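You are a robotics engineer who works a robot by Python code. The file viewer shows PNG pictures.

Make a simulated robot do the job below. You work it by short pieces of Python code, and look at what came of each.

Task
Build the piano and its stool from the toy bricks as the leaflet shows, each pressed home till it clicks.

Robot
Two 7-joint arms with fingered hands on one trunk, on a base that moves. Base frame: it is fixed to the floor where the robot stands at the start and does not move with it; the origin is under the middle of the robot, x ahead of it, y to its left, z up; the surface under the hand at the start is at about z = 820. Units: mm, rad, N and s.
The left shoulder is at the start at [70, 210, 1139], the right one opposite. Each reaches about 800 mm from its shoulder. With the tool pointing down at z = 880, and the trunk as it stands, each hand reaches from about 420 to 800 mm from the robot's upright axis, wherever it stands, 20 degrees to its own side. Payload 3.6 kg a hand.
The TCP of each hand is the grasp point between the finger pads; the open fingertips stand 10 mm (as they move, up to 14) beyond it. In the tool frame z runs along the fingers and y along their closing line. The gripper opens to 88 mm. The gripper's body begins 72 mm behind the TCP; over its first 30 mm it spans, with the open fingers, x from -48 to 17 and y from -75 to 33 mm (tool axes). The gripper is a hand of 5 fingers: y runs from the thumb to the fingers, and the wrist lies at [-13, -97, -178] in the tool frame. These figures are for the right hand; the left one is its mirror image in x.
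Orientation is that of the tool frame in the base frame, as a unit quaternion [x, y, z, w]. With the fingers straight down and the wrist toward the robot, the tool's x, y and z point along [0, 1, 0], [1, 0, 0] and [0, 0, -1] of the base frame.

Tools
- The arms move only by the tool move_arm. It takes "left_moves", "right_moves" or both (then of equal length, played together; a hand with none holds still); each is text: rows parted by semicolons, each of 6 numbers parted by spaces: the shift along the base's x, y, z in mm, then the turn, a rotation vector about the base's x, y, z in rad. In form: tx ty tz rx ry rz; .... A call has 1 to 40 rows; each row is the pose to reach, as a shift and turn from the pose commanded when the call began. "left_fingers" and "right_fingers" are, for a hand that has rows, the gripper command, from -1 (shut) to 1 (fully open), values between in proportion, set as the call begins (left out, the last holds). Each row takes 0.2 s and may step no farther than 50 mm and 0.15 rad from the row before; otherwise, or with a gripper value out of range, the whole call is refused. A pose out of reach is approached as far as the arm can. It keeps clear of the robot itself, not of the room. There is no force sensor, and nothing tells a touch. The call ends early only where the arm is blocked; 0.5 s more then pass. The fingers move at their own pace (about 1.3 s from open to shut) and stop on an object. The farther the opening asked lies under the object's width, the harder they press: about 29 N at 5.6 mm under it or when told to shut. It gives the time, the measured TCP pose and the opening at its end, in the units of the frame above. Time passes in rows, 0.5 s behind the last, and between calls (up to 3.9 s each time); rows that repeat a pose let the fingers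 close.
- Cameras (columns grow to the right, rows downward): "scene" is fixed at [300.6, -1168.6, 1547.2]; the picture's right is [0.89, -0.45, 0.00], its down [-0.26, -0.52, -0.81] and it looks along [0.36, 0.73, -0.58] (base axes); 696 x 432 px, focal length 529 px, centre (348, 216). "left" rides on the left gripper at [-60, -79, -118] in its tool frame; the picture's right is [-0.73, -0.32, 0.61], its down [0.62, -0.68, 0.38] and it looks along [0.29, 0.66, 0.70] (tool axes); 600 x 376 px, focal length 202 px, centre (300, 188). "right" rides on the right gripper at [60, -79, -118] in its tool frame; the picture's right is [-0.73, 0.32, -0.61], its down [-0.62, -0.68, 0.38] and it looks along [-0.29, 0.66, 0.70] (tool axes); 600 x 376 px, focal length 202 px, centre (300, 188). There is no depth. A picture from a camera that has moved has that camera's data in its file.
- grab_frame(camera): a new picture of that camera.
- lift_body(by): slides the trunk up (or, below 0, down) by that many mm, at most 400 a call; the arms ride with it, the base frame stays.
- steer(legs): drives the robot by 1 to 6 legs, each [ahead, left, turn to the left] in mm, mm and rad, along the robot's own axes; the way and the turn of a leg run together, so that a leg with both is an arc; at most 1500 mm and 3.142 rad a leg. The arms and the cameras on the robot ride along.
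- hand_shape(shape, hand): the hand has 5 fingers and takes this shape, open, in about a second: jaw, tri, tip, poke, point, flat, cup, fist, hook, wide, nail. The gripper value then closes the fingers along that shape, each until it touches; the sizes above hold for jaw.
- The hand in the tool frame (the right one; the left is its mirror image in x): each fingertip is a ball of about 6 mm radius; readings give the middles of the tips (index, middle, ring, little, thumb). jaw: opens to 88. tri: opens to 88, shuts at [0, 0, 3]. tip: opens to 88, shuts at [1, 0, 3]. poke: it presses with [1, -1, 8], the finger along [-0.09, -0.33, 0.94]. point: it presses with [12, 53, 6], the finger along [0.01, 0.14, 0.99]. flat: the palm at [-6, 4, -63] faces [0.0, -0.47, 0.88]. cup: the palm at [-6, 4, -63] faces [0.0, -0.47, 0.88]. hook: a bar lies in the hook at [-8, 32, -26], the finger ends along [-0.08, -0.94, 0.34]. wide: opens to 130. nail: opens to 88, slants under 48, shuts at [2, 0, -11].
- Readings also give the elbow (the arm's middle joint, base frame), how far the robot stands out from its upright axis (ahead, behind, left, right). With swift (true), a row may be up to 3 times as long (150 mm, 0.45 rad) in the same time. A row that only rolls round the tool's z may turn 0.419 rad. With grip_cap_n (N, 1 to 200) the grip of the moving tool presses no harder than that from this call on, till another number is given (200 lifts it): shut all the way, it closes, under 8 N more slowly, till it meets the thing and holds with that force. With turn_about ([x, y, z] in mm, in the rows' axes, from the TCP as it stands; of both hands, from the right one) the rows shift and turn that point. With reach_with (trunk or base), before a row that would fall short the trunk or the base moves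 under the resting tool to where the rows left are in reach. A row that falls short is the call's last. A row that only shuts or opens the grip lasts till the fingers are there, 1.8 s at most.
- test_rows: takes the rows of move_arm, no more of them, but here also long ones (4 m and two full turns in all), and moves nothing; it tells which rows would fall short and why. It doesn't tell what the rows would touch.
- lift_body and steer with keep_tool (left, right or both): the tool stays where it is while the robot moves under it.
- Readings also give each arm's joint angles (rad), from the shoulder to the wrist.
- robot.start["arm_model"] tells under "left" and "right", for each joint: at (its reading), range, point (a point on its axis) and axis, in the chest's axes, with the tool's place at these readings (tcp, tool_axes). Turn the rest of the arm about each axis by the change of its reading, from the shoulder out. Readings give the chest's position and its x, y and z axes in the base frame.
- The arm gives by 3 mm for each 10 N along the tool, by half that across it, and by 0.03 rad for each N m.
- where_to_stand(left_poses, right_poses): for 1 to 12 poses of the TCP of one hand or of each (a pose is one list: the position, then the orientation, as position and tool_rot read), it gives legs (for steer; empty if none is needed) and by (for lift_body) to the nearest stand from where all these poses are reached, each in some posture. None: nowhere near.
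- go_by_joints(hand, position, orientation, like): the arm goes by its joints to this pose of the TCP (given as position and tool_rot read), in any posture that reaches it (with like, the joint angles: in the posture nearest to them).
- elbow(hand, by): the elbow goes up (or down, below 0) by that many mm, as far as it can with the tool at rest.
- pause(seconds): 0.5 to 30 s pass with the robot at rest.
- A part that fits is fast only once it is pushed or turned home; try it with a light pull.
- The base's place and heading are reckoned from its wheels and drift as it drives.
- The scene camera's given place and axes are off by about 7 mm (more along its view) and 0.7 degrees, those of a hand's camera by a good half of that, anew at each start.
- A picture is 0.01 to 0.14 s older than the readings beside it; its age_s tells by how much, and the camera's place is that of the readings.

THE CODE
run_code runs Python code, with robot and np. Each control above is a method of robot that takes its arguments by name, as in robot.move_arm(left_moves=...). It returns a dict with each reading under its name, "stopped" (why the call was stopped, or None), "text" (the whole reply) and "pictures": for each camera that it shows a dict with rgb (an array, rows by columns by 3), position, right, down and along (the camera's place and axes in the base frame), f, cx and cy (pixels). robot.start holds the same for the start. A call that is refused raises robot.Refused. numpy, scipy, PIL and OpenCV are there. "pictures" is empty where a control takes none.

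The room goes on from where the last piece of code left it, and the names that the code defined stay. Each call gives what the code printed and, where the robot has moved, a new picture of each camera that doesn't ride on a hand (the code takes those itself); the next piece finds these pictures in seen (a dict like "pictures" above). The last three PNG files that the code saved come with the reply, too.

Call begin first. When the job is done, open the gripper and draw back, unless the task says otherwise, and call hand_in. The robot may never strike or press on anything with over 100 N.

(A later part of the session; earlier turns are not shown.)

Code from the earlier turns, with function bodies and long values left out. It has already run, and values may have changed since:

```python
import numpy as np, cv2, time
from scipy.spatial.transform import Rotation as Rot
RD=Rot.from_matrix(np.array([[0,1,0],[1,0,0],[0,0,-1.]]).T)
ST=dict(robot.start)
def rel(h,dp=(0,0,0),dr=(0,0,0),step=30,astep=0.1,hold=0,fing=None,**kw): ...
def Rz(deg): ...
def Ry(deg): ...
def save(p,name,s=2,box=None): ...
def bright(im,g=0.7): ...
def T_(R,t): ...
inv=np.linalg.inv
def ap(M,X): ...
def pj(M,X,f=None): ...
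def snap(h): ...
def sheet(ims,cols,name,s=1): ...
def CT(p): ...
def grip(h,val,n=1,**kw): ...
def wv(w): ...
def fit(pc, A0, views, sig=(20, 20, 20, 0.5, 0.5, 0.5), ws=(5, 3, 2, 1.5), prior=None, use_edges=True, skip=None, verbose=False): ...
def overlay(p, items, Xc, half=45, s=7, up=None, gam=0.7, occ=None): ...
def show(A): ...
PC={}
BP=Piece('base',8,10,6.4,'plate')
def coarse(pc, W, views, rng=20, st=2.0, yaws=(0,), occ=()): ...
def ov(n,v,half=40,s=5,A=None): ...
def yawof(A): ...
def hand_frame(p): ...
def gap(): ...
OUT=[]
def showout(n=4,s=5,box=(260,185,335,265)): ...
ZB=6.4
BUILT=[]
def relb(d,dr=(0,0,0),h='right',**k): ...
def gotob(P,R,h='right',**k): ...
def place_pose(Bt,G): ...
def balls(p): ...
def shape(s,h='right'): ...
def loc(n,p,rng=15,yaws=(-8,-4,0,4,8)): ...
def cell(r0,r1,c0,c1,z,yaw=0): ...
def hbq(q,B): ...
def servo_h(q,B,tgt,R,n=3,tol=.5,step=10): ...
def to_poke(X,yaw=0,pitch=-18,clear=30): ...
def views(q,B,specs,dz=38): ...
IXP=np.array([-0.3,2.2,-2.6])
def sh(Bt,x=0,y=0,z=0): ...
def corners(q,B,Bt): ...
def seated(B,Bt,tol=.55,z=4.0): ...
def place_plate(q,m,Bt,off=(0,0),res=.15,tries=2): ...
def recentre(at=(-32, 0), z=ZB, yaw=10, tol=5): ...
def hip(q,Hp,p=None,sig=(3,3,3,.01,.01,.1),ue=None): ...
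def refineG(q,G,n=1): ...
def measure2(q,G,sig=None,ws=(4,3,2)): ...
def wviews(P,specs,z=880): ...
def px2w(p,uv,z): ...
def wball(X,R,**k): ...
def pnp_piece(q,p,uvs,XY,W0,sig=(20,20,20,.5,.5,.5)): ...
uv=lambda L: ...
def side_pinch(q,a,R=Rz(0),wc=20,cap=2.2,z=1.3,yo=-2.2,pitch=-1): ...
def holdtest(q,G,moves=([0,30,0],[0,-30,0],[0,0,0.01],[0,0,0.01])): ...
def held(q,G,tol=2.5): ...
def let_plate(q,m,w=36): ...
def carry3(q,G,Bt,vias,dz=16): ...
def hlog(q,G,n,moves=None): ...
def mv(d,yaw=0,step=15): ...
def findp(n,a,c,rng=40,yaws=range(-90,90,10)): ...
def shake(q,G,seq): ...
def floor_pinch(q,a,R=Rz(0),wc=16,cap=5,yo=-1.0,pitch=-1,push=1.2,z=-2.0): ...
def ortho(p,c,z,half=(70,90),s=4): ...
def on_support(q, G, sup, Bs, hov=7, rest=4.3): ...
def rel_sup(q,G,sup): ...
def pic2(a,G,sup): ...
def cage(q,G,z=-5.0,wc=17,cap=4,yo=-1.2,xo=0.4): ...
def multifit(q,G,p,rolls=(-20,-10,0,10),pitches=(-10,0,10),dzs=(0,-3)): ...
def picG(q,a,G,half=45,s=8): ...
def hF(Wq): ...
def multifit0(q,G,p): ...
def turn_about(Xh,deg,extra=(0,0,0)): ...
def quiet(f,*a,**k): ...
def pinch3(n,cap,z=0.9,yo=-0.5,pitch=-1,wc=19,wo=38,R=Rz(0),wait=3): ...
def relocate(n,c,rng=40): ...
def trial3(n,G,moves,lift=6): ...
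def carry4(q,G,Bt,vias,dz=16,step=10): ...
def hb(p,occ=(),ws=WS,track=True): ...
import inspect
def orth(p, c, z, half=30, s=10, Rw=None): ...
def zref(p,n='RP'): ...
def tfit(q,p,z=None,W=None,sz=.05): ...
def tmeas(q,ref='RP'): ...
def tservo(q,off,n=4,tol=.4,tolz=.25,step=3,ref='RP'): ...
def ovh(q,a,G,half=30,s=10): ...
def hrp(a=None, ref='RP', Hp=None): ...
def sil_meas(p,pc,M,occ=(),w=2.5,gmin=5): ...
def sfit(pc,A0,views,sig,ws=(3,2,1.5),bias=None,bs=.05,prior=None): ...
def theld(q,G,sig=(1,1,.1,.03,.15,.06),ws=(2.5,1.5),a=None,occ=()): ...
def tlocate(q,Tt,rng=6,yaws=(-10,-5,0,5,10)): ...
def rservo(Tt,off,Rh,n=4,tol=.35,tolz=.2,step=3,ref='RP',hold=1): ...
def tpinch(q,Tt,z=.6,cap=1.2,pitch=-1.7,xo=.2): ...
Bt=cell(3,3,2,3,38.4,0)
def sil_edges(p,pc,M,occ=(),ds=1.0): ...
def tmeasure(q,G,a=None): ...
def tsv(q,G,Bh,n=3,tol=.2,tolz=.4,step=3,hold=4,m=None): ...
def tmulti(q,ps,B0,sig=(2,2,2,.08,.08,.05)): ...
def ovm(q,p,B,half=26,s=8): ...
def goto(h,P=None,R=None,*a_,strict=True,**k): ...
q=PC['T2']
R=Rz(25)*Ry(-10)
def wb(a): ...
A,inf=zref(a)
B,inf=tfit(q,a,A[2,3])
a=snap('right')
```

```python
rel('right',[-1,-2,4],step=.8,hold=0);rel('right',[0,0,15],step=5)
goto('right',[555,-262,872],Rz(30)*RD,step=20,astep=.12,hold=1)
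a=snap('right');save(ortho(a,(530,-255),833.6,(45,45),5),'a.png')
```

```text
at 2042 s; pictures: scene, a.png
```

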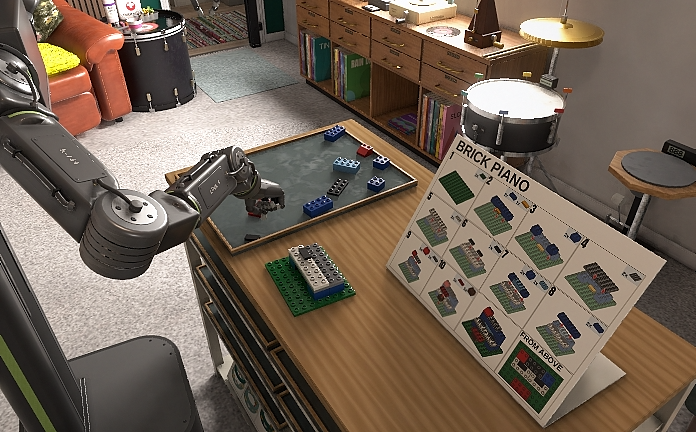

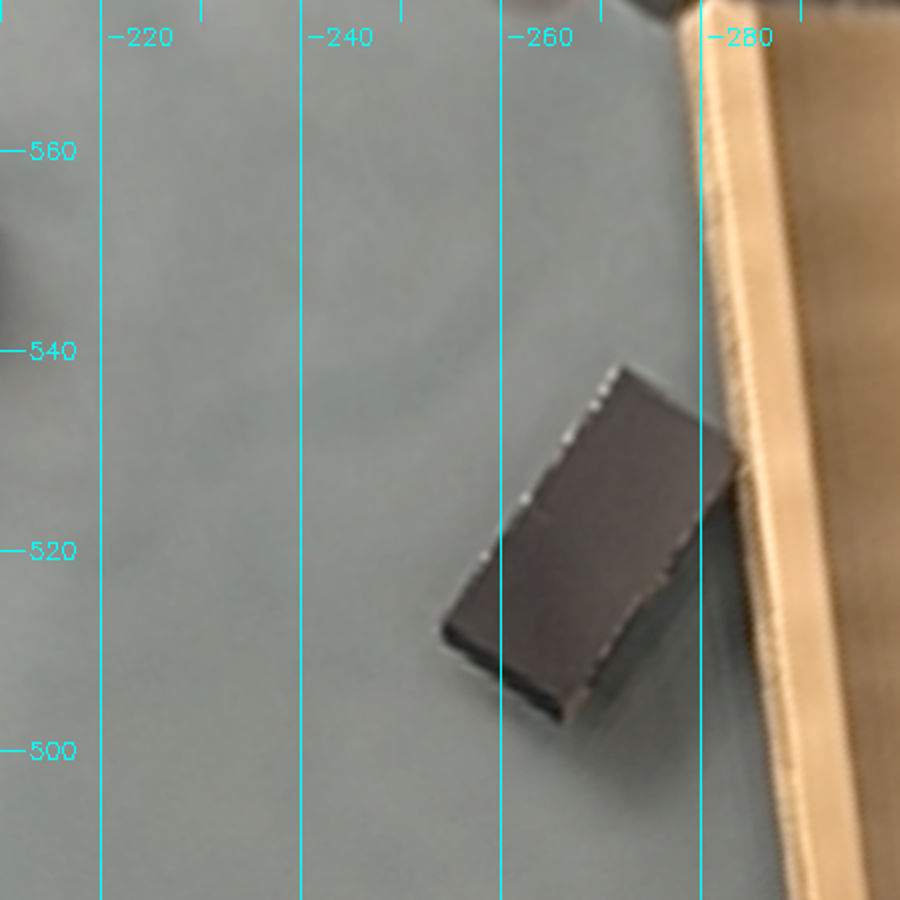

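```python
def tfind(q,c,rng=25,yaws=range(-90,90,10),P=None,yaw=30):
    goto('right',[c[0]+28,c[1]+2,868] if P is None else P,Rz(yaw)*RD,step=20,astep=.12,hold=1)
    a=snap('right');Cb=inv(CT(a));A,sc=coarse(q,T_(Rz(0),[c[0],c[1],827.3]),[(a,Cb)],rng,1.5,yaws)
    A,sc=coarse(q,A,[(a,Cb)],3,1,(-5,-2.5,0,2.5,5));A,inf=sfit(q,A,[(a,Cb,[])],(3,3,.02,.001,.001,.1));q.W=A
    print('tile',show(A),'sc %.2f'%sc,inf['ne'],inf['inl']);return a
def bpush(p0,p1,z=834.6,yaw=30,pitch=-10,step=3):
    R=Rz(yaw)*Ry(pitch)
    wball([p0[0],p0[1],852],R,step=15,astep=.12,hold=1);wball([p0[0],p0[1],z+4],R,step=5,hold=2);wball([p0[0],p0[1],z],R,step=2,hold=1)
    OUT.append(snap('right'));print(wb(OUT[-1]).round(1))
    rel('right',[p1[0]-p0[0],p1[1]-p0[1],0],step=step,hold=0);OUT.append(snap('right'));print(wb(OUT[-1]).round(1))
    d=np.array(p0,float)-p1;d/=np.linalg.norm(d);rel('right',[d[0]*2,d[1]*2,1],step=3);rel('right',[0,0,16],step=8)
OUT.clear()
bpush((503,-276.5),(520,-265))
a=tfind(q,(530,-260));save(ortho(a,(535,-250),833.6,(45,45),4),'b.png');showout(2,5,(225,165,345,285))
```

```text
[ 503.3 -275.4  837.6]
[ 520.1 -265.2  837.5]
tile [530.82 -259.05 827.30 | -0.00 -0.00 42.34] sc 0.69 89 0.99
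at 2051 s; pictures: scene, b.png, a.png
```

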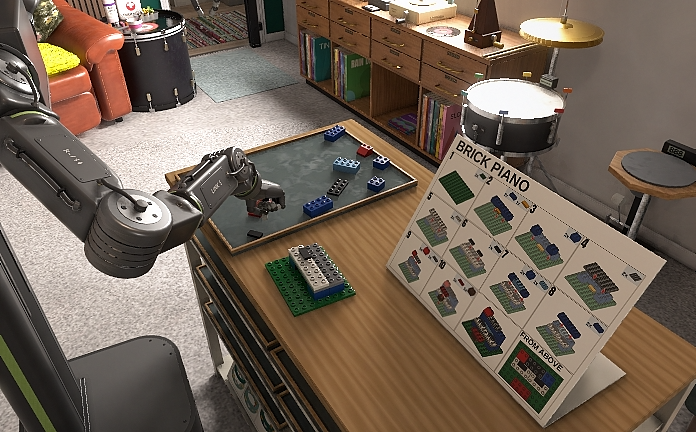

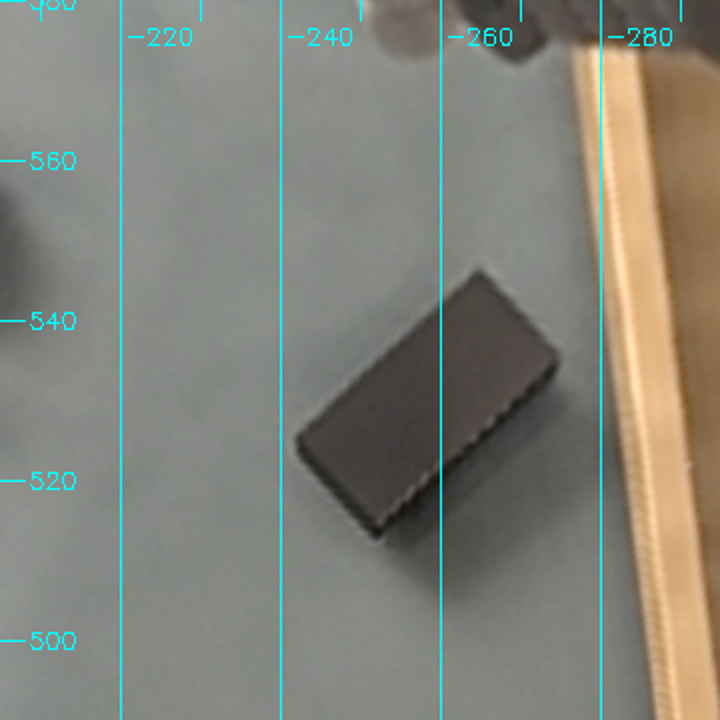

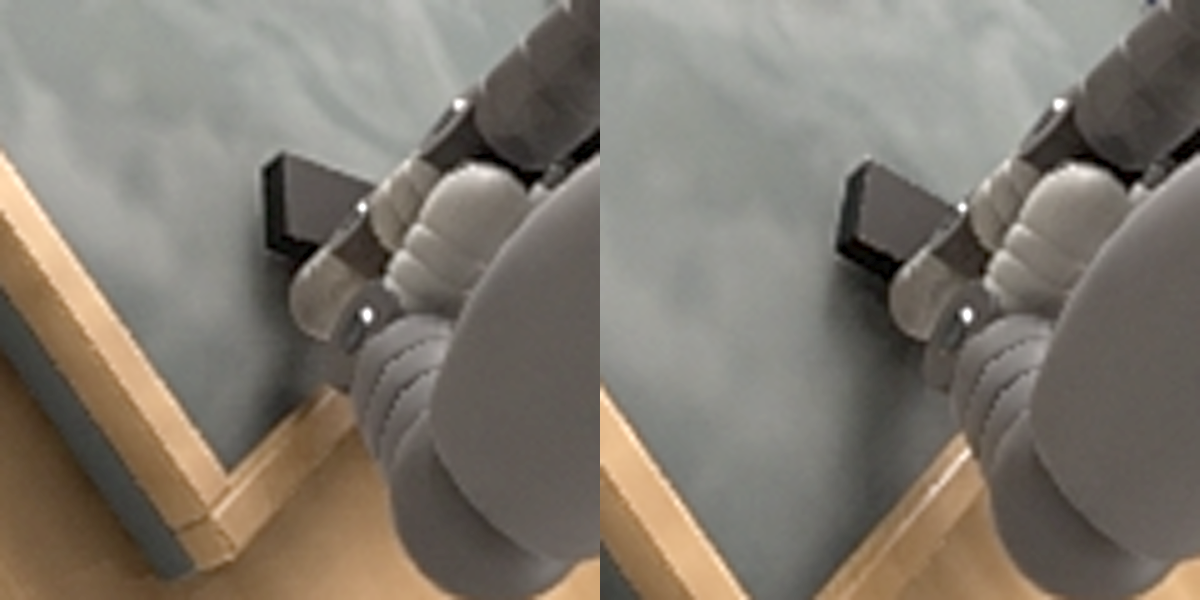

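```python
OUT.clear()
bpush((523,-275),(543,-254),z=833.5)
a=tfind(q,(545,-248));save(ortho(a,(545,-240),833.6,(45,45),4),'b.png');showout(2,5,(225,165,345,285))
```

```text
[ 522.9 -274.2  833.6]
[ 544.6 -253.6  834.4]
tile [548.08 -238.65 827.30 | -0.01 -0.00 61.79] sc 0.59 77 0.91
at 2060 s; pictures: scene, b.png, a.png
```

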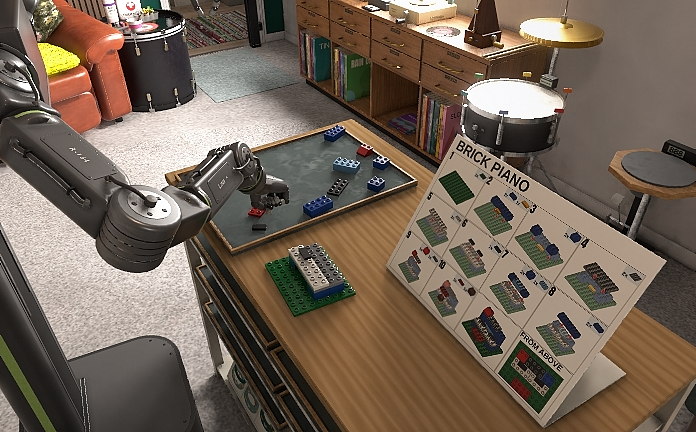

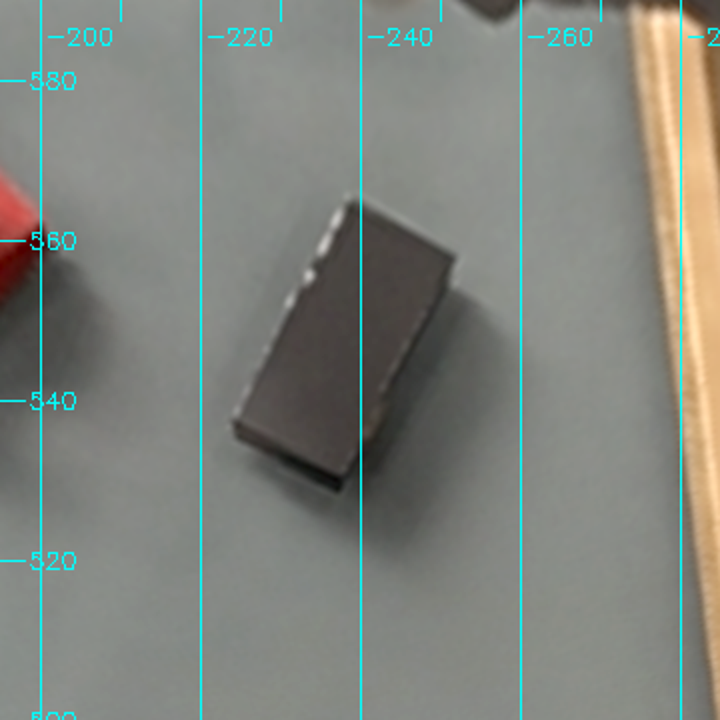

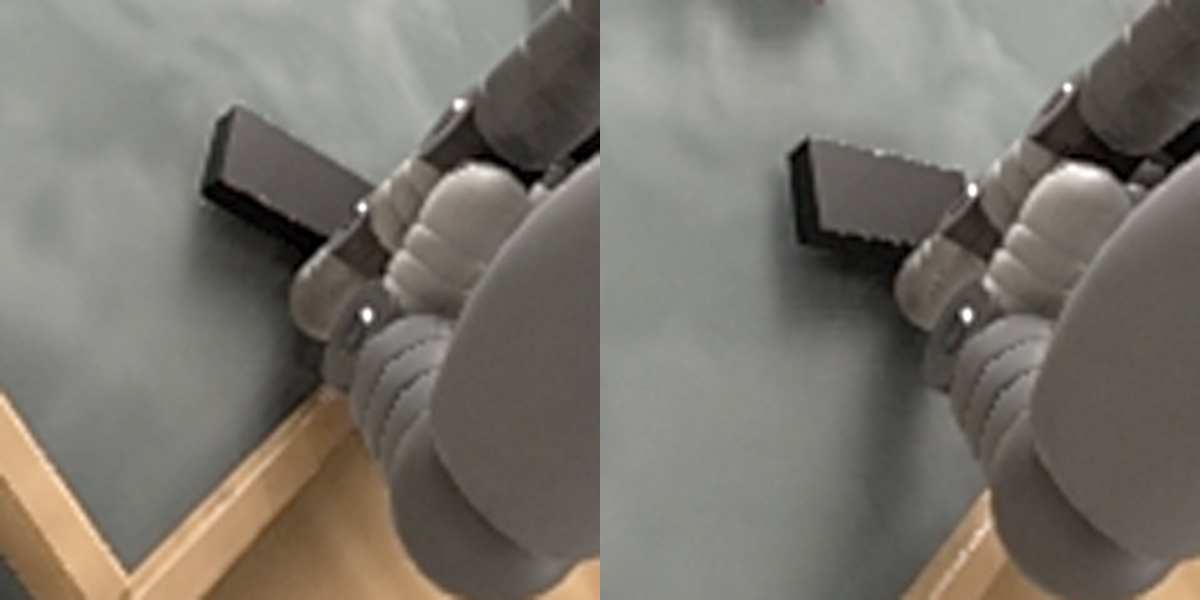

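```python
OUT.clear()
bpush((552,-260),(560,-240),z=834)
a=tfind(q,(553,-232));save(ortho(a,(555,-230),833.6,(45,45),4),'b.png');OUT.clear()
```

```text
[ 551.3 -258.9  835.1]
[ 560.5 -239.5  834.4]
tile [550.32 -226.43 827.30 | 0.00 -0.00 -92.42] sc 0.63 61 0.98
at 2068 s; pictures: scene, b.png
```

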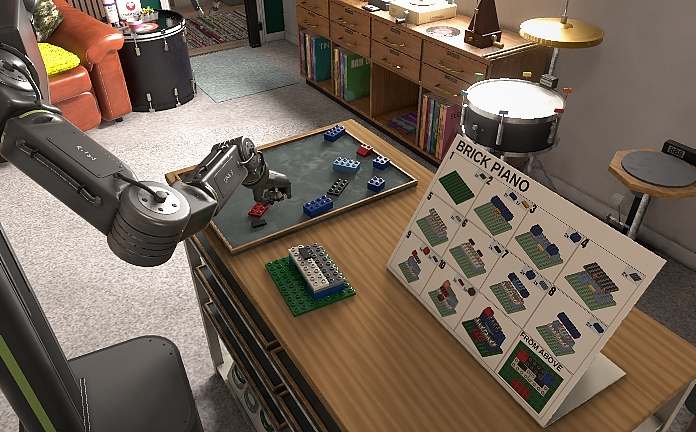

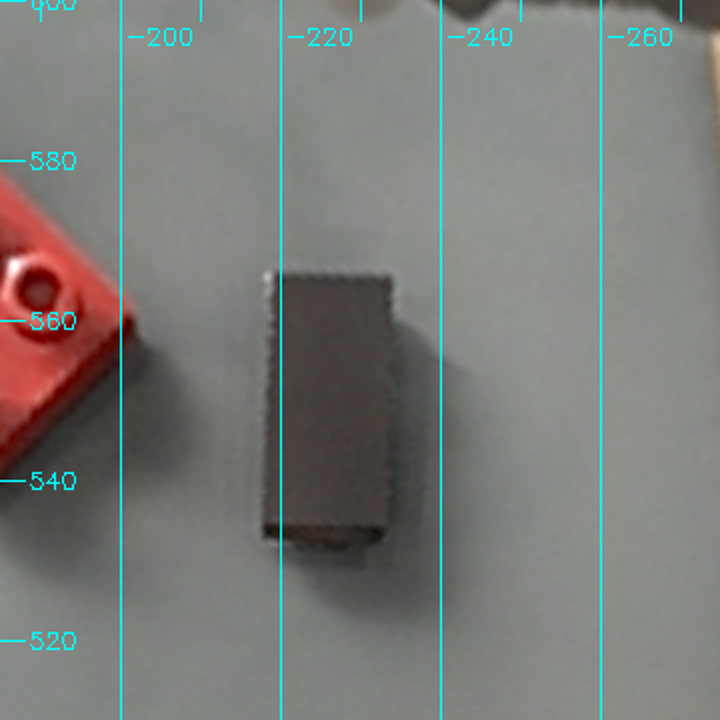

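```python
goto('right',[560,-228,885],Rz(5)*RD,step=20,astep=.12)
shape('nail');grip('right',wv(38),2)
goto('right',[556,-228,860],Rz(0)*RD,step=15,hold=1);a,Hr,inf=hrp();print(inf['ns'],ST['right_joint angles'])
Tt=inv(PC['RP'].W)@T_(Rz(-91),[550.3,-226.3,827]);Tt=T_(Rz(yawof(Tt)),np.r_[Tt[:2,3],0])
G,Tt=tpinch(q,Tt,.7)
rel('right',[0,0,4],step=1.5,hold=1);a,G,inf=theld(q,G);print(ST['right_fingertips'][0],ST['right_fingertips'][4])
sheet([ovh(q,a,G)],1,'a.png')
```

```text
8 [0.707, 0.859, -1.227, 2.096, 0.33, -1.293, 1.244]
tile [24.70 -57.01 0.00 | -0.01 0.00 -47.00] sc 0.70 67 1.0
    [0.00 -0.81 14.45 | -0.26 -1.44 90.75] 8
    [0.63 1.99 2.86 | -0.02 -2.19 90.07] 8
    [0.63 1.99 2.86 | -0.02 -2.19 90.07] 8
    [-0.10 1.16 0.81 | 0.01 -2.00 89.89] 8
[27.2, 27.2, 27.2] [-1.39 -0.07 -0.85 | -2.03 0.03 -89.93] [1.5, 18.2, -9.6] [1.4, -22.0, -11.5]
t 2080.2 gap 27.2 G [-2.95 0.11 -0.55 | -2.16 0.07 -90.53] 54 1.0
t 2081.1 gap 27.2 G [-3.14 0.09 -0.56 | -2.80 -0.38 -90.90] 61 1.0
[1.5, 18.2, -9.6] [1.4, -22.0, -11.5]
at 2081 s; pictures: scene, a.png
```

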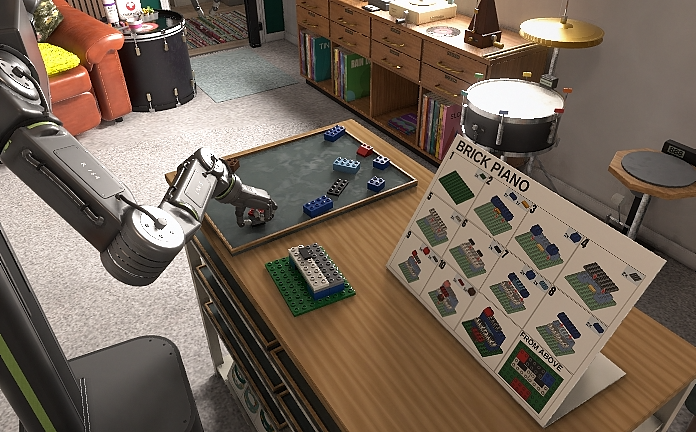

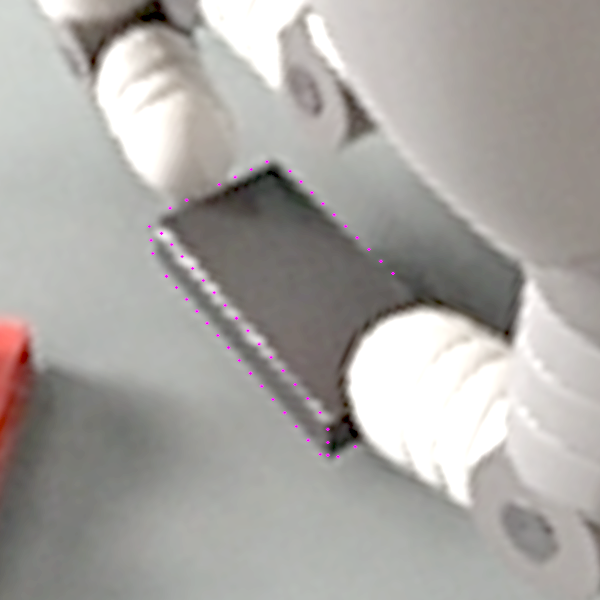

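```python
rel('right',[50,0,2],step=7);print(gap())
goto('right',[620,-225,836],Rz(90)*Ry(-1.7)*RD,step=6,astep=.06,hold=2);a,G,inf=theld(q,G);print(ST['right_fingertips'][0],ST['right_fingertips'][4],ST['right_joint angles'])
rel('right',[0,0,.01],hold=8);a,G,inf=theld(q,G,(.5,1,.1,.03,.15,.06))
Bt=cell(3,3,6,7,38.4,0)
P,R=place_pose(sh(Bt,z=14),G);Rw=Rot.from_matrix(BP.W[:3,:3])*R*RD;Pw=ap(BP.W,P);print(Pw)
print(goto('right',Pw,Rw,test=True)[:300])
sheet([ovh(q,a,G)],1,'a.png')
```

```text
27.2
t 2089.1 gap 27.2 G [-3.21 -0.02 -0.62 | -2.76 -4.42 -90.93] 71 0.86
[1.5, 18.2, -9.6] [1.4, -22.0, -11.5] [1.044, 0.702, -1.412, 1.274, 1.916, -0.981, -1.286]
t 2090.9 gap 27.2 G [-3.15 -0.12 -0.66 | -3.10 -6.13 -90.92] 69 0.86
[ 590.083 -464.583  871.841]
every row is in reach
right fingertips at the last pose, as now bent (base frame): [[591.0, -447.0, 883.0], [604.0, -469.0, 912.0], [617.0, -472.0, 917.0], [627.0, -473.0, 921.0], [592.0, -487.0, 882.0]]
at 2091 s; pictures: scene, a.png
```

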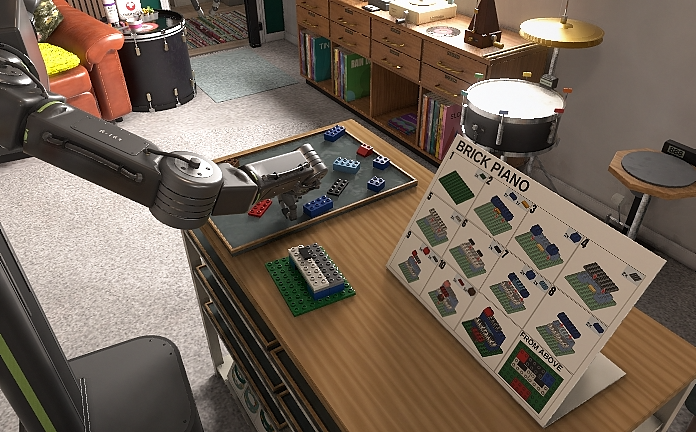

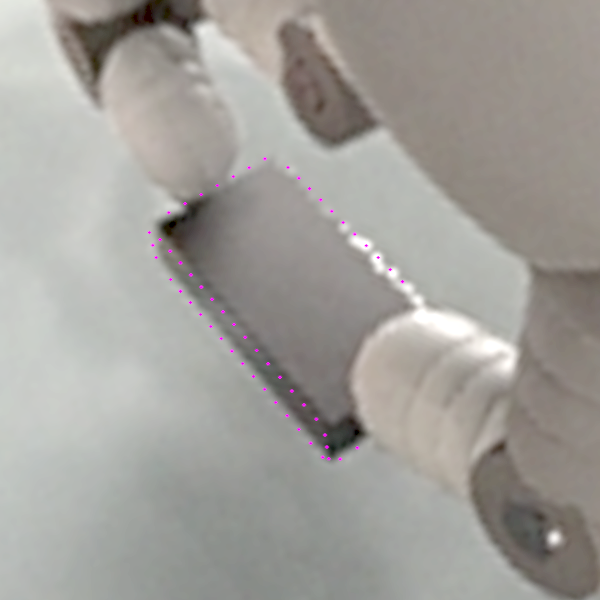

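```python
G1=G.copy();ok=True
for Pv,Rv in [([618,-250,848],None),([606,-320,856],Rw),([598,-345,876],None)]:
    goto('right',Pv,Rv,step=9,astep=.05);print(gap(),ST['right_joint angles'])
    if gap()<24:ok=False;break
if ok:
    goto('right',Pw+[0,0,2],Rw,step=9,astep=.05,hold=3)
    a=snap('right');a['top']=True;C=inv(CT(a))@hand_frame(a);G,inf=sfit(q,G1,[(a,C,[])],(.5,1,.1,.02,.1,.06));print(gap(),show(G),ap(G,[0,0,6.4]),inf)
    m=tsv(q,G,sh(Bt,z=8),n=2,tol=.5)
    sheet([ovh(q,m[0],G,30,12)],1,'a.png')
```

```text
27.2 [1.047, 0.756, -1.384, 1.285, 1.936, -1.025, -1.319]
27.2 [1.052, 0.826, -1.358, 1.154, 2.061, -1.234, -1.485]
27.2 [1.066, 0.894, -1.333, 1.185, 2.072, -1.286, -1.494]
27.2 [-3.41 0.09 -0.67 | -2.02 -4.36 -91.29] [-3.173  0.573  5.703] {'ne': 61, 'inl': 0.9, 'b': np.float64(0.37), 'per': [{2: (-0.03, 21), 3: (0.03, 29), 6: (-0.3, 1), 10: (-0.04, 10)}], 'sd': array([0.13, 0.17, 0.1 , 0.77, 0.98, 0.37, 0.05])}
re-found base {'ns': 45, 'inl': 0.8} shift 2.4
t 2100.3 gap 27.2 topc [-3.31  0.6   5.7 ]  | -1.46 -3.77 -91.08] 0.92  B [7.25 -31.83 54.18 | 0.88 1.95 -0.10] 45 0.8
t 2101.8 gap 27.2 topc [-3.33  0.71  5.68]  | -1.77 -2.19 -91.02] 0.98  B [6.48 -32.01 46.87 | 0.00 0.50 -0.12] 44 0.81
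t 2102.9 gap 27.2 topc [-2.99  0.66  5.68]  | -1.73 -2.88 -91.20] 0.86  B [7.97 -32.28 46.42 | 0.21 -0.17 -0.16] 44 0.84
at 2103 s; pictures: scene, a.png
```

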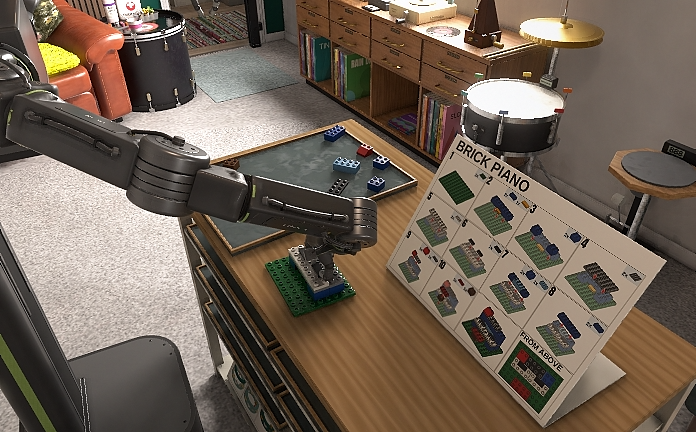

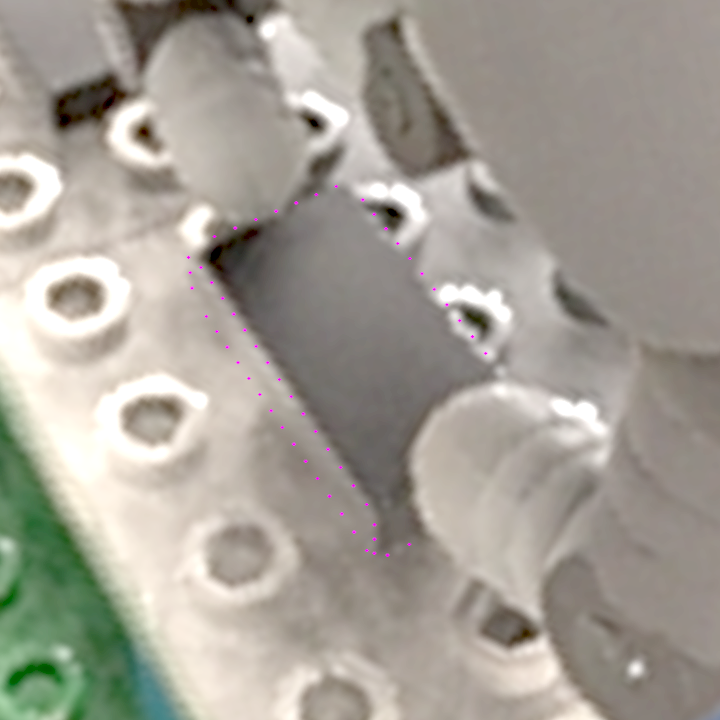

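```python
G=T_(Rot.from_euler('xyz',[-2.2,-4,-91.1],degrees=True),[-3.25,.15,-.68])
m=tsv(q,G,sh(Bt,z=5.8),n=2,tol=.3,step=1.5)
for i in range(5):
    B=m[3];e=sh(Bt,z=4.7)[:3,3]-B[:3,3]
    if (np.hypot(e[0],e[1])<.3 and abs(e[2])<.4) or gap()<25:break
    relb(e*.6,step=1,hold=4);m=tmeasure(q,G)
print(show(m[3]),gap())
```

```text
t 2102.9 gap 27.2 topc [-2.94  0.66  5.68]  | -1.90 -2.83 -91.25] 0.85  B [7.90 -32.12 46.43 | 0.04 0.18 0.04] 44 0.84
t 2104.2 gap 27.2 topc [-3.02  0.69  5.69]  | -1.94 -3.27 -91.26] 0.84  B [8.54 -32.20 43.80 | 0.06 0.15 0.07] 44 0.81
t 2105.3 gap 27.2 topc [-2.28  0.66  5.67]  | -1.62 -3.66 -91.33] 0.84  B [8.54 -32.19 43.84 | 0.05 0.13 0.06] 44 0.83
t 2106.4 gap 27.2 topc [-2.26  0.64  5.66]  | -1.53 -3.98 -91.28] 0.88  B [8.52 -31.65 43.88 | 0.07 0.15 0.07] 44 0.83
t 2107.5 gap 27.2 topc [-3.04  0.7   5.68]  | -2.22 -1.46 -91.44] 0.9  B [7.94 -31.99 43.32 | 0.03 0.18 0.08] 44 0.84
[7.94 -31.99 43.32 | 0.03 0.18 0.08] 27.2
at 2108 s; pictures: scene
```

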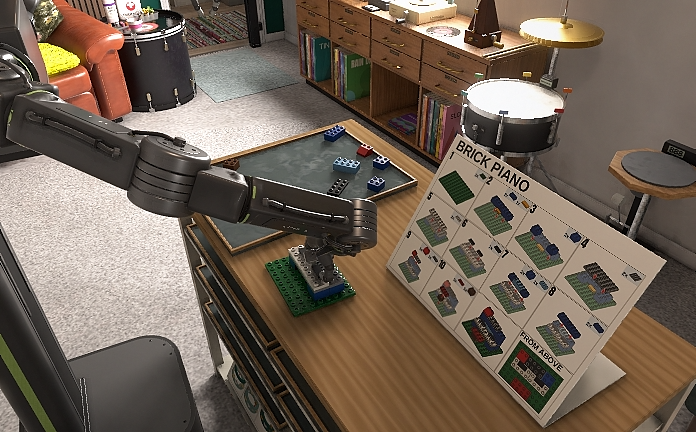

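```python
grip('right',wv(36),3);OUT[:]=[snap('right')]
relb([0,0,6],step=2);relb([0,0,20],step=7,hold=1);a=snap('right');hb(a)
ps=[a]+views(q,sh(Bt,z=3.3),[(55,25,-20),(20,25,-20)],dz=25)
for p in ps:p['top']=True
B=tmulti(q,ps,sh(Bt,z=3.5));print(corners(q,B,Bt),ST['right_joint angles'])
sheet([ovm(q,p,sh(Bt,z=3.3),26,10) for p in ps]+[overlay(p,[],ap(inv(p['Tb'])@B,[0,0,3.2]),26,10) for p in ps],3,'a.png')
```

```text
[9.65 -31.70 40.54 | 2.27 -13.43 6.76] {'ne': 181, 'inl': 0.79, 'b': np.float64(-0.42), 'per': [{2: (0.56, 9), 3: (0.24, 12), 6: (-0.18, 10), 10: (0.03, 13)}, {2: (-0.14, 21), 3: (-0.25, 29), 6: (1.44, 10), 10: (-0.01, 13)}, {2: (-0.15, 22), 3: (-0.22, 16), 6: (0.14, 13), 10: (0.14, 13)}], 'sd': array([0.17, 0.06, 0.16, 0.55, 1.64, 0.2 , 0.06])}
[ 4.6  3.4  0.9 -0.3] [1.705, 1.239, -2.244, 1.555, 1.754, -0.386, -0.183]
at 2115 s; pictures: scene, a.png
```

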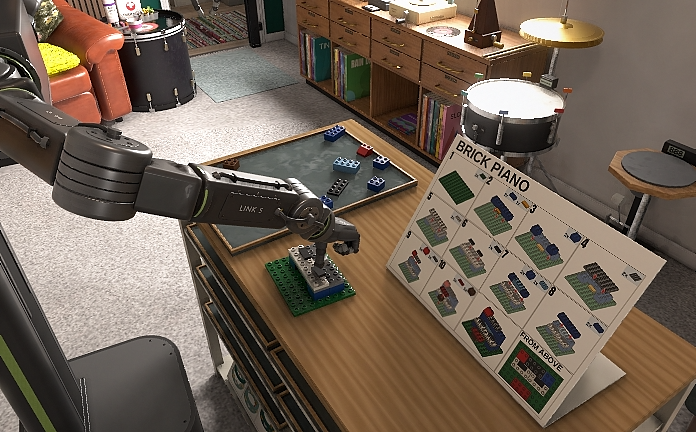

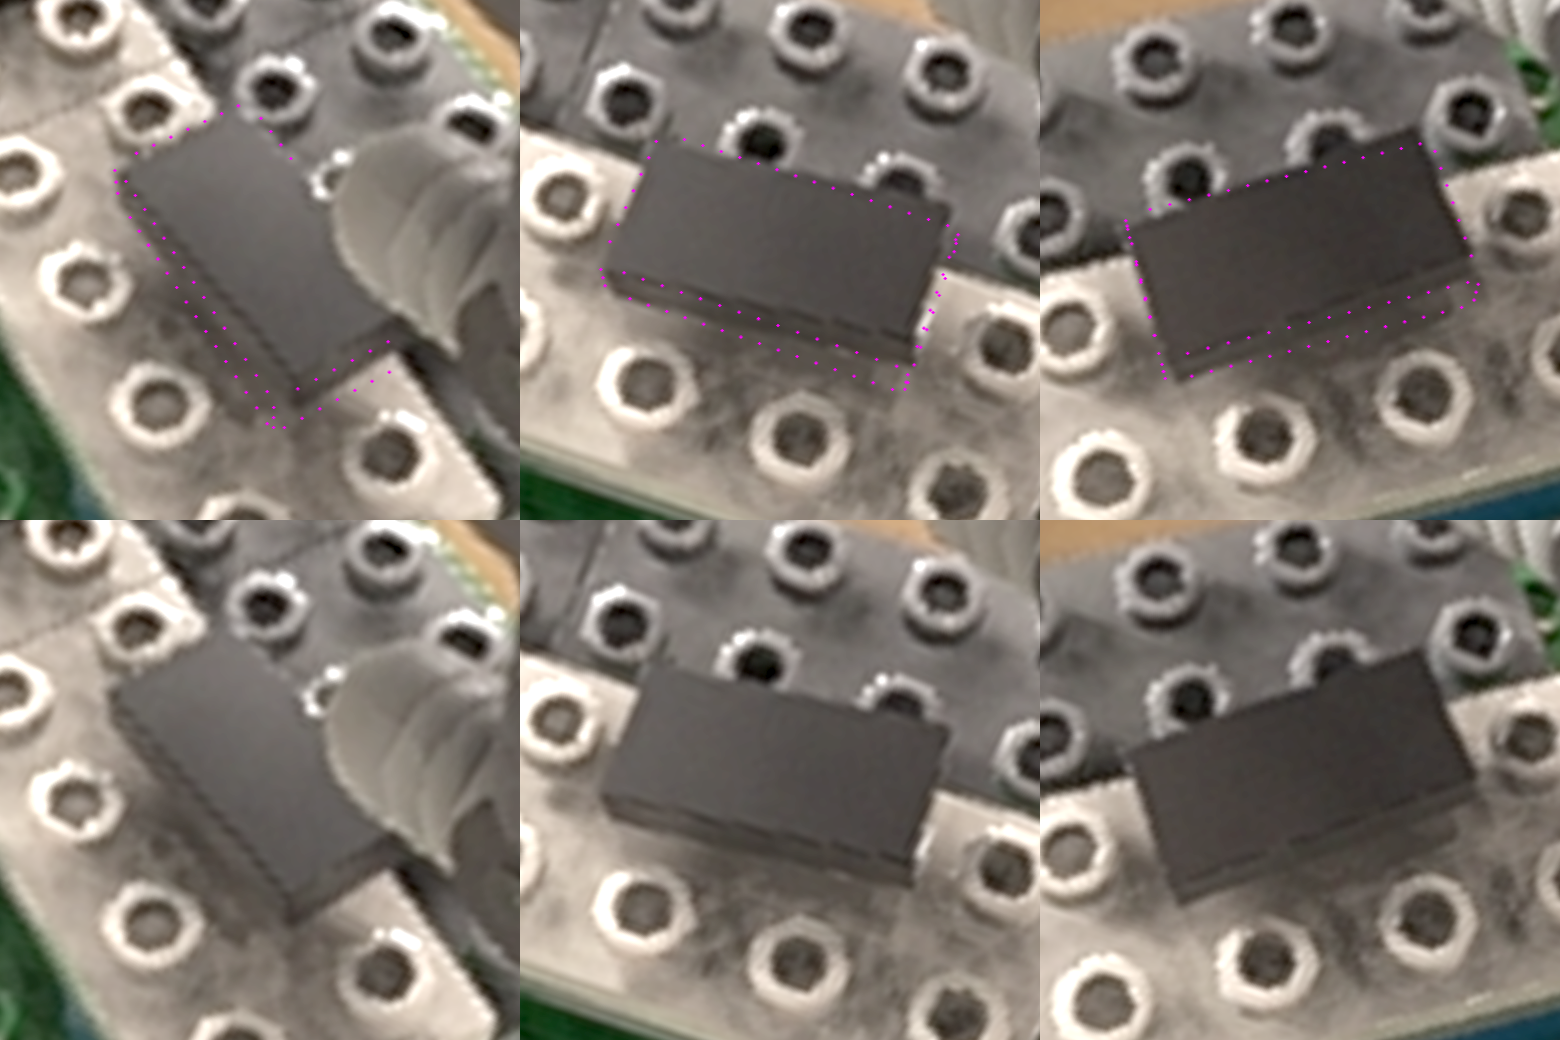

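```python
def orthb(p,c,z,half=(16,24),s=11,rect=None):
    xs=c[0]+half[0]-np.arange(int(2*half[0]*s))/s;ys=c[1]+half[1]-np.arange(int(2*half[1]*s))/s
    X,Y=np.meshgrid(xs,ys,indexing='ij');uv=pj(inv(p['Tb']),np.stack([X,Y,0*X+z],-1)).astype(np.float32)
    im=bright(cv2.remap(p['rgb'],uv[...,0],uv[...,1],cv2.INTER_CUBIC)).copy()
    if rect is not None:
        for t in np.linspace(-1,1,9):
            for x,y in [(rect[0],t*rect[1]),(-rect[0],t*rect[1]),(t*rect[0],rect[1]),(t*rect[0],-rect[1])]:
                cv2.circle(im,(int(round((half[1]-y)*s)),int(round((half[0]-x)*s))),1,(255,0,255),-1)
    return im
sheet([orthb(p,(8,-32),z,rect=(7.9,15.9)) for z in (49.1,48.1) for p in ps],3,'a.png')
occ=[(b,b.B) for b in BUILT]
for y0 in (0,3,5):
    B,inf=fit(q,Bt@T_(Rz(y0),[y0*.2,0,4.3]),[(p,inv(p['Tb']),occ) for p in ps],sig=(2,2,1,.03,.03,.1),ws=(2,1.5));print(show(B),inf['ne'],inf['inl'],inf['cost'])
```

```text
[8.64 -31.85 42.34 | -3.95 1.18 3.58] 246 0.87 68.6354114223807
[8.63 -31.81 42.30 | -3.92 3.91 3.86] 247 0.9 64.94784341991158
[8.64 -31.75 42.19 | -3.43 4.52 4.11] 246 0.9 62.36407392888512
at 2115 s; pictures: a.png
```

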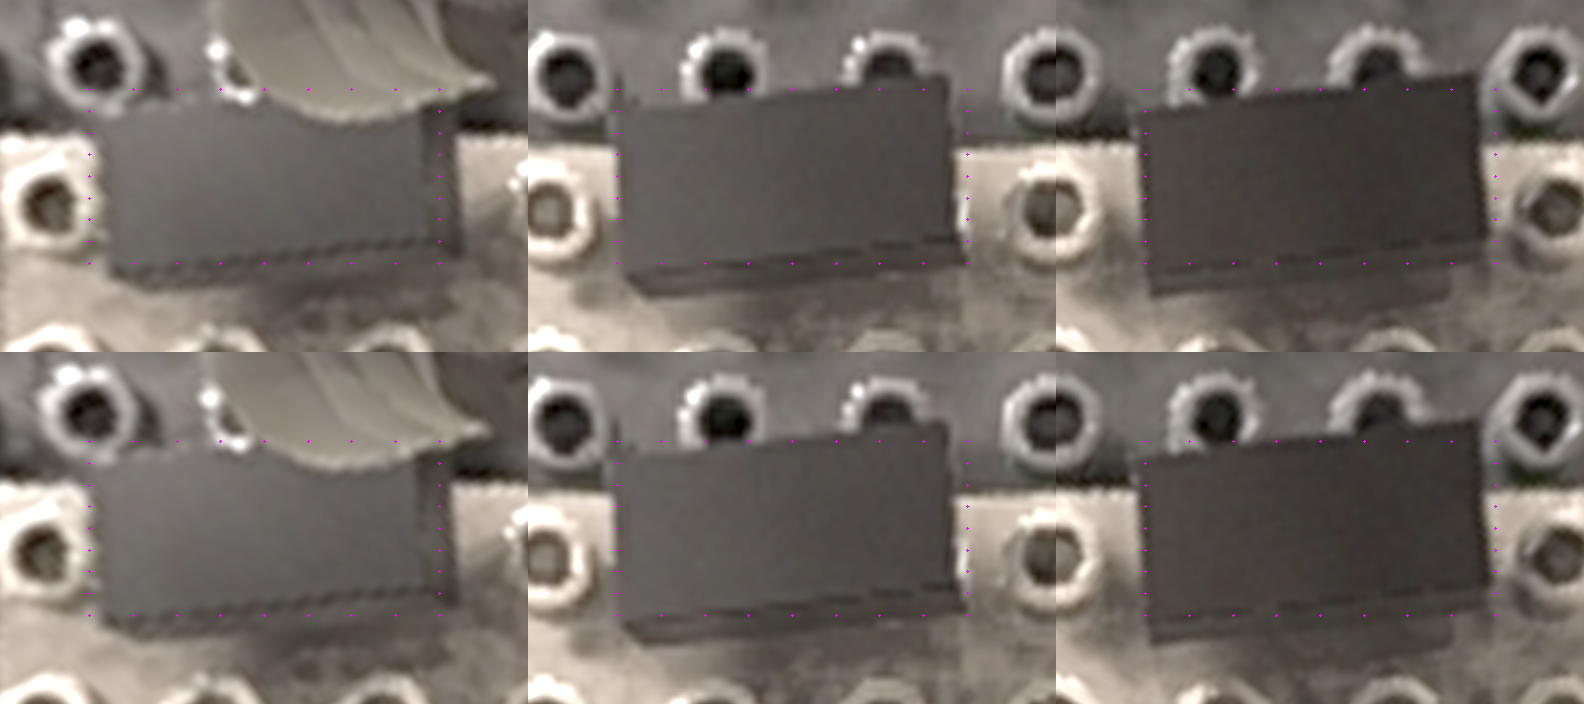

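```python
B=Bt@T_(Rot.from_euler('xyz',[-3.8,1,4],degrees=True),[.64,.2,3.9])
X=np.array([28.,-43.5,46.8]);R=to_poke(X,yaw=25,pitch=-16,clear=30)
p,H=servo_h(q,B,X+[0,0,10]-R.apply(IXP),R,n=1)
p,H=servo_h(q,B,X-R.apply(IXP),R,n=2,step=4);print(balls(p)[0].round(2));OUT[:]=[p]
def tstat(q,p,B):
    occ=[(b,b.B) for b in BUILT if b is not q]
    B,inf=fit(q,B,[(p,inv(p['Tb']),occ)],sig=(1,.3,.3,.03,.02,.1),ws=(2,1.5));return B,inf
for i in range(9):
    b=balls(p)[0]
    if b[0]<21.9:break
    relb([-min(2.0 if b[0]>25.5 else .8,b[0]-21.3),0,46.8-b[2]],step=.8,hold=2);p,H=hbq(q,B);B2,inf=tstat(q,p,B);print(balls(p)[0].round(2),show(B2),inf['inl'],p['bw'].round(1));OUT.append(p)
    if i>0 and abs(p['bw'][0]-OUT[0]['bw'][0])>3:break
relb([4,0,1],step=2);relb([0,0,25],step=7)
ps=views(q,sh(Bt,z=3.3),[(20,30,-25),(55,30,-25)],dz=25)
sheet([orthb(p,(8,-32),48.1,rect=(7.9,15.9),s=14) for p in ps],2,'b.png')
OUT[:]=OUT[-4:];showout(4,4,(235,165,335,265))
```

```text
[ 27.68 -42.61  47.15]
[ 25.66 -43.16  47.05] [9.40 -31.81 41.88 | -4.19 2.17 4.94] 0.94 [ 582.6 -435.2  820.1    0.6]
[ 23.88 -42.95  47.26] [9.52 -31.77 41.91 | -4.24 1.83 5.13] 0.95 [ 582.2 -435.7  819.5    0.7]
[ 22.61 -43.29  46.38] [8.85 -31.77 42.00 | -2.49 1.39 2.53] 0.9 [ 582.3 -435.   819.5    0.6]
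[ 22.64 -43.29  46.52] [8.91 -31.79 42.00 | -2.41 1.02 2.20] 0.91 [ 582.3 -435.   819.5    0.7]
[ 21.01 -43.14  47.88] [8.28 -31.83 41.94 | -3.06 0.23 -2.24] 0.96 [ 582.7 -434.1  819.2    0.7]
at 2131 s; pictures: scene, b.png, a.png
```

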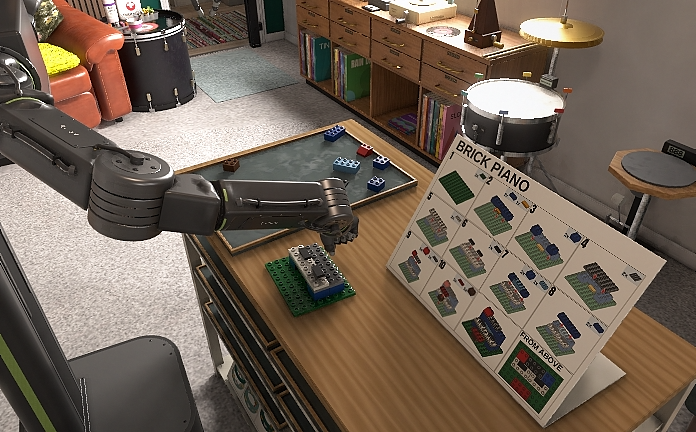

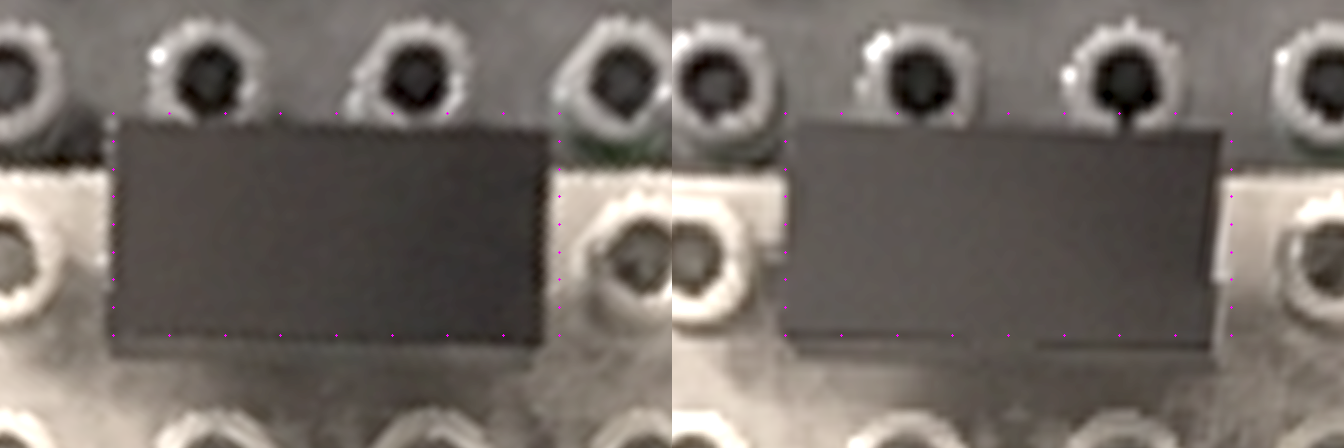

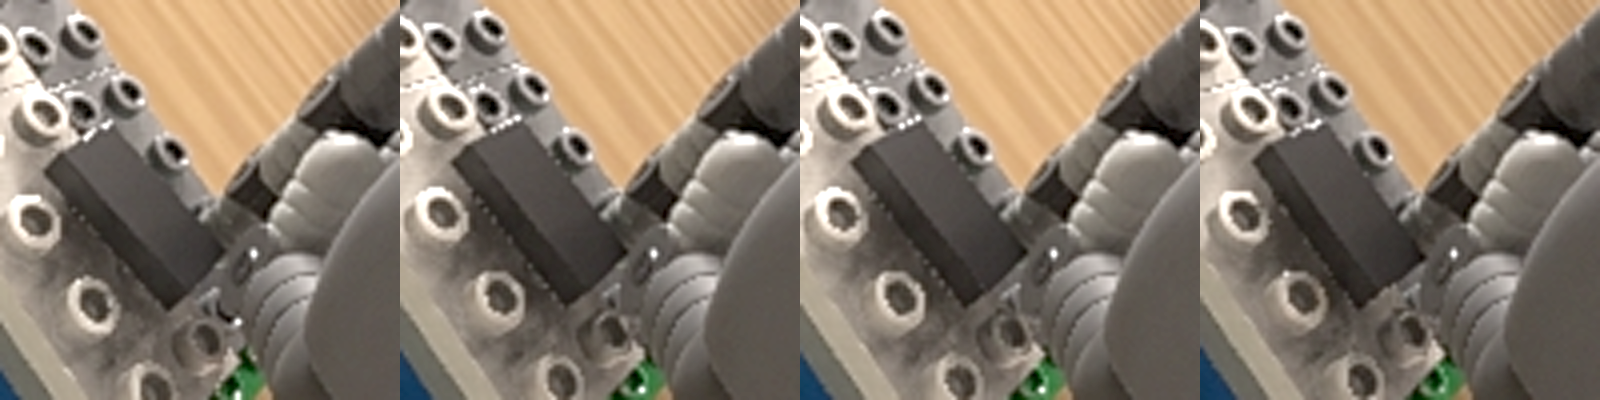

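```python
ps+=views(q,sh(Bt,z=3.3),[(90,30,-25),(60,45,-20),(0,45,-20)],dz=12)
occ=[(b,b.B) for b in BUILT]
for z0 in (2.5,3.3,4.2):
    B,inf=fit(q,Bt@T_(Rz(-1),[0,0,z0]),[(p,inv(p['Tb']),occ) for p in ps],sig=(2,2,2,.08,.08,.1),ws=(2,1.5));print(show(B),inf['ne'],inf['inl'],round(inf['cost']),corners(q,B,Bt))
sheet([ovm(q,p,B,24,9) for p in ps[1:]]+[overlay(p,[],ap(inv(p['Tb'])@B,[0,0,3.2]),24,9) for p in ps[1:]],4,'a.png');print(ST['right_joint angles'])
```

```text
[8.04 -31.94 41.25 | -2.88 -1.97 -2.53] 439 0.87 96 [2.3 3.9 1.8 3.4]
[8.02 -31.92 41.37 | -3.21 -2.11 -2.57] 451 0.89 101 [2.4 4.2 1.8 3.6]
[8.02 -31.98 41.51 | -3.81 -2.32 -2.64] 454 0.88 106 [2.4 4.5 1.7 3.8]
[1.477, 1.234, -1.974, 1.571, 1.098, -0.501, 0.667]
at 2136 s; pictures: scene, a.png
```

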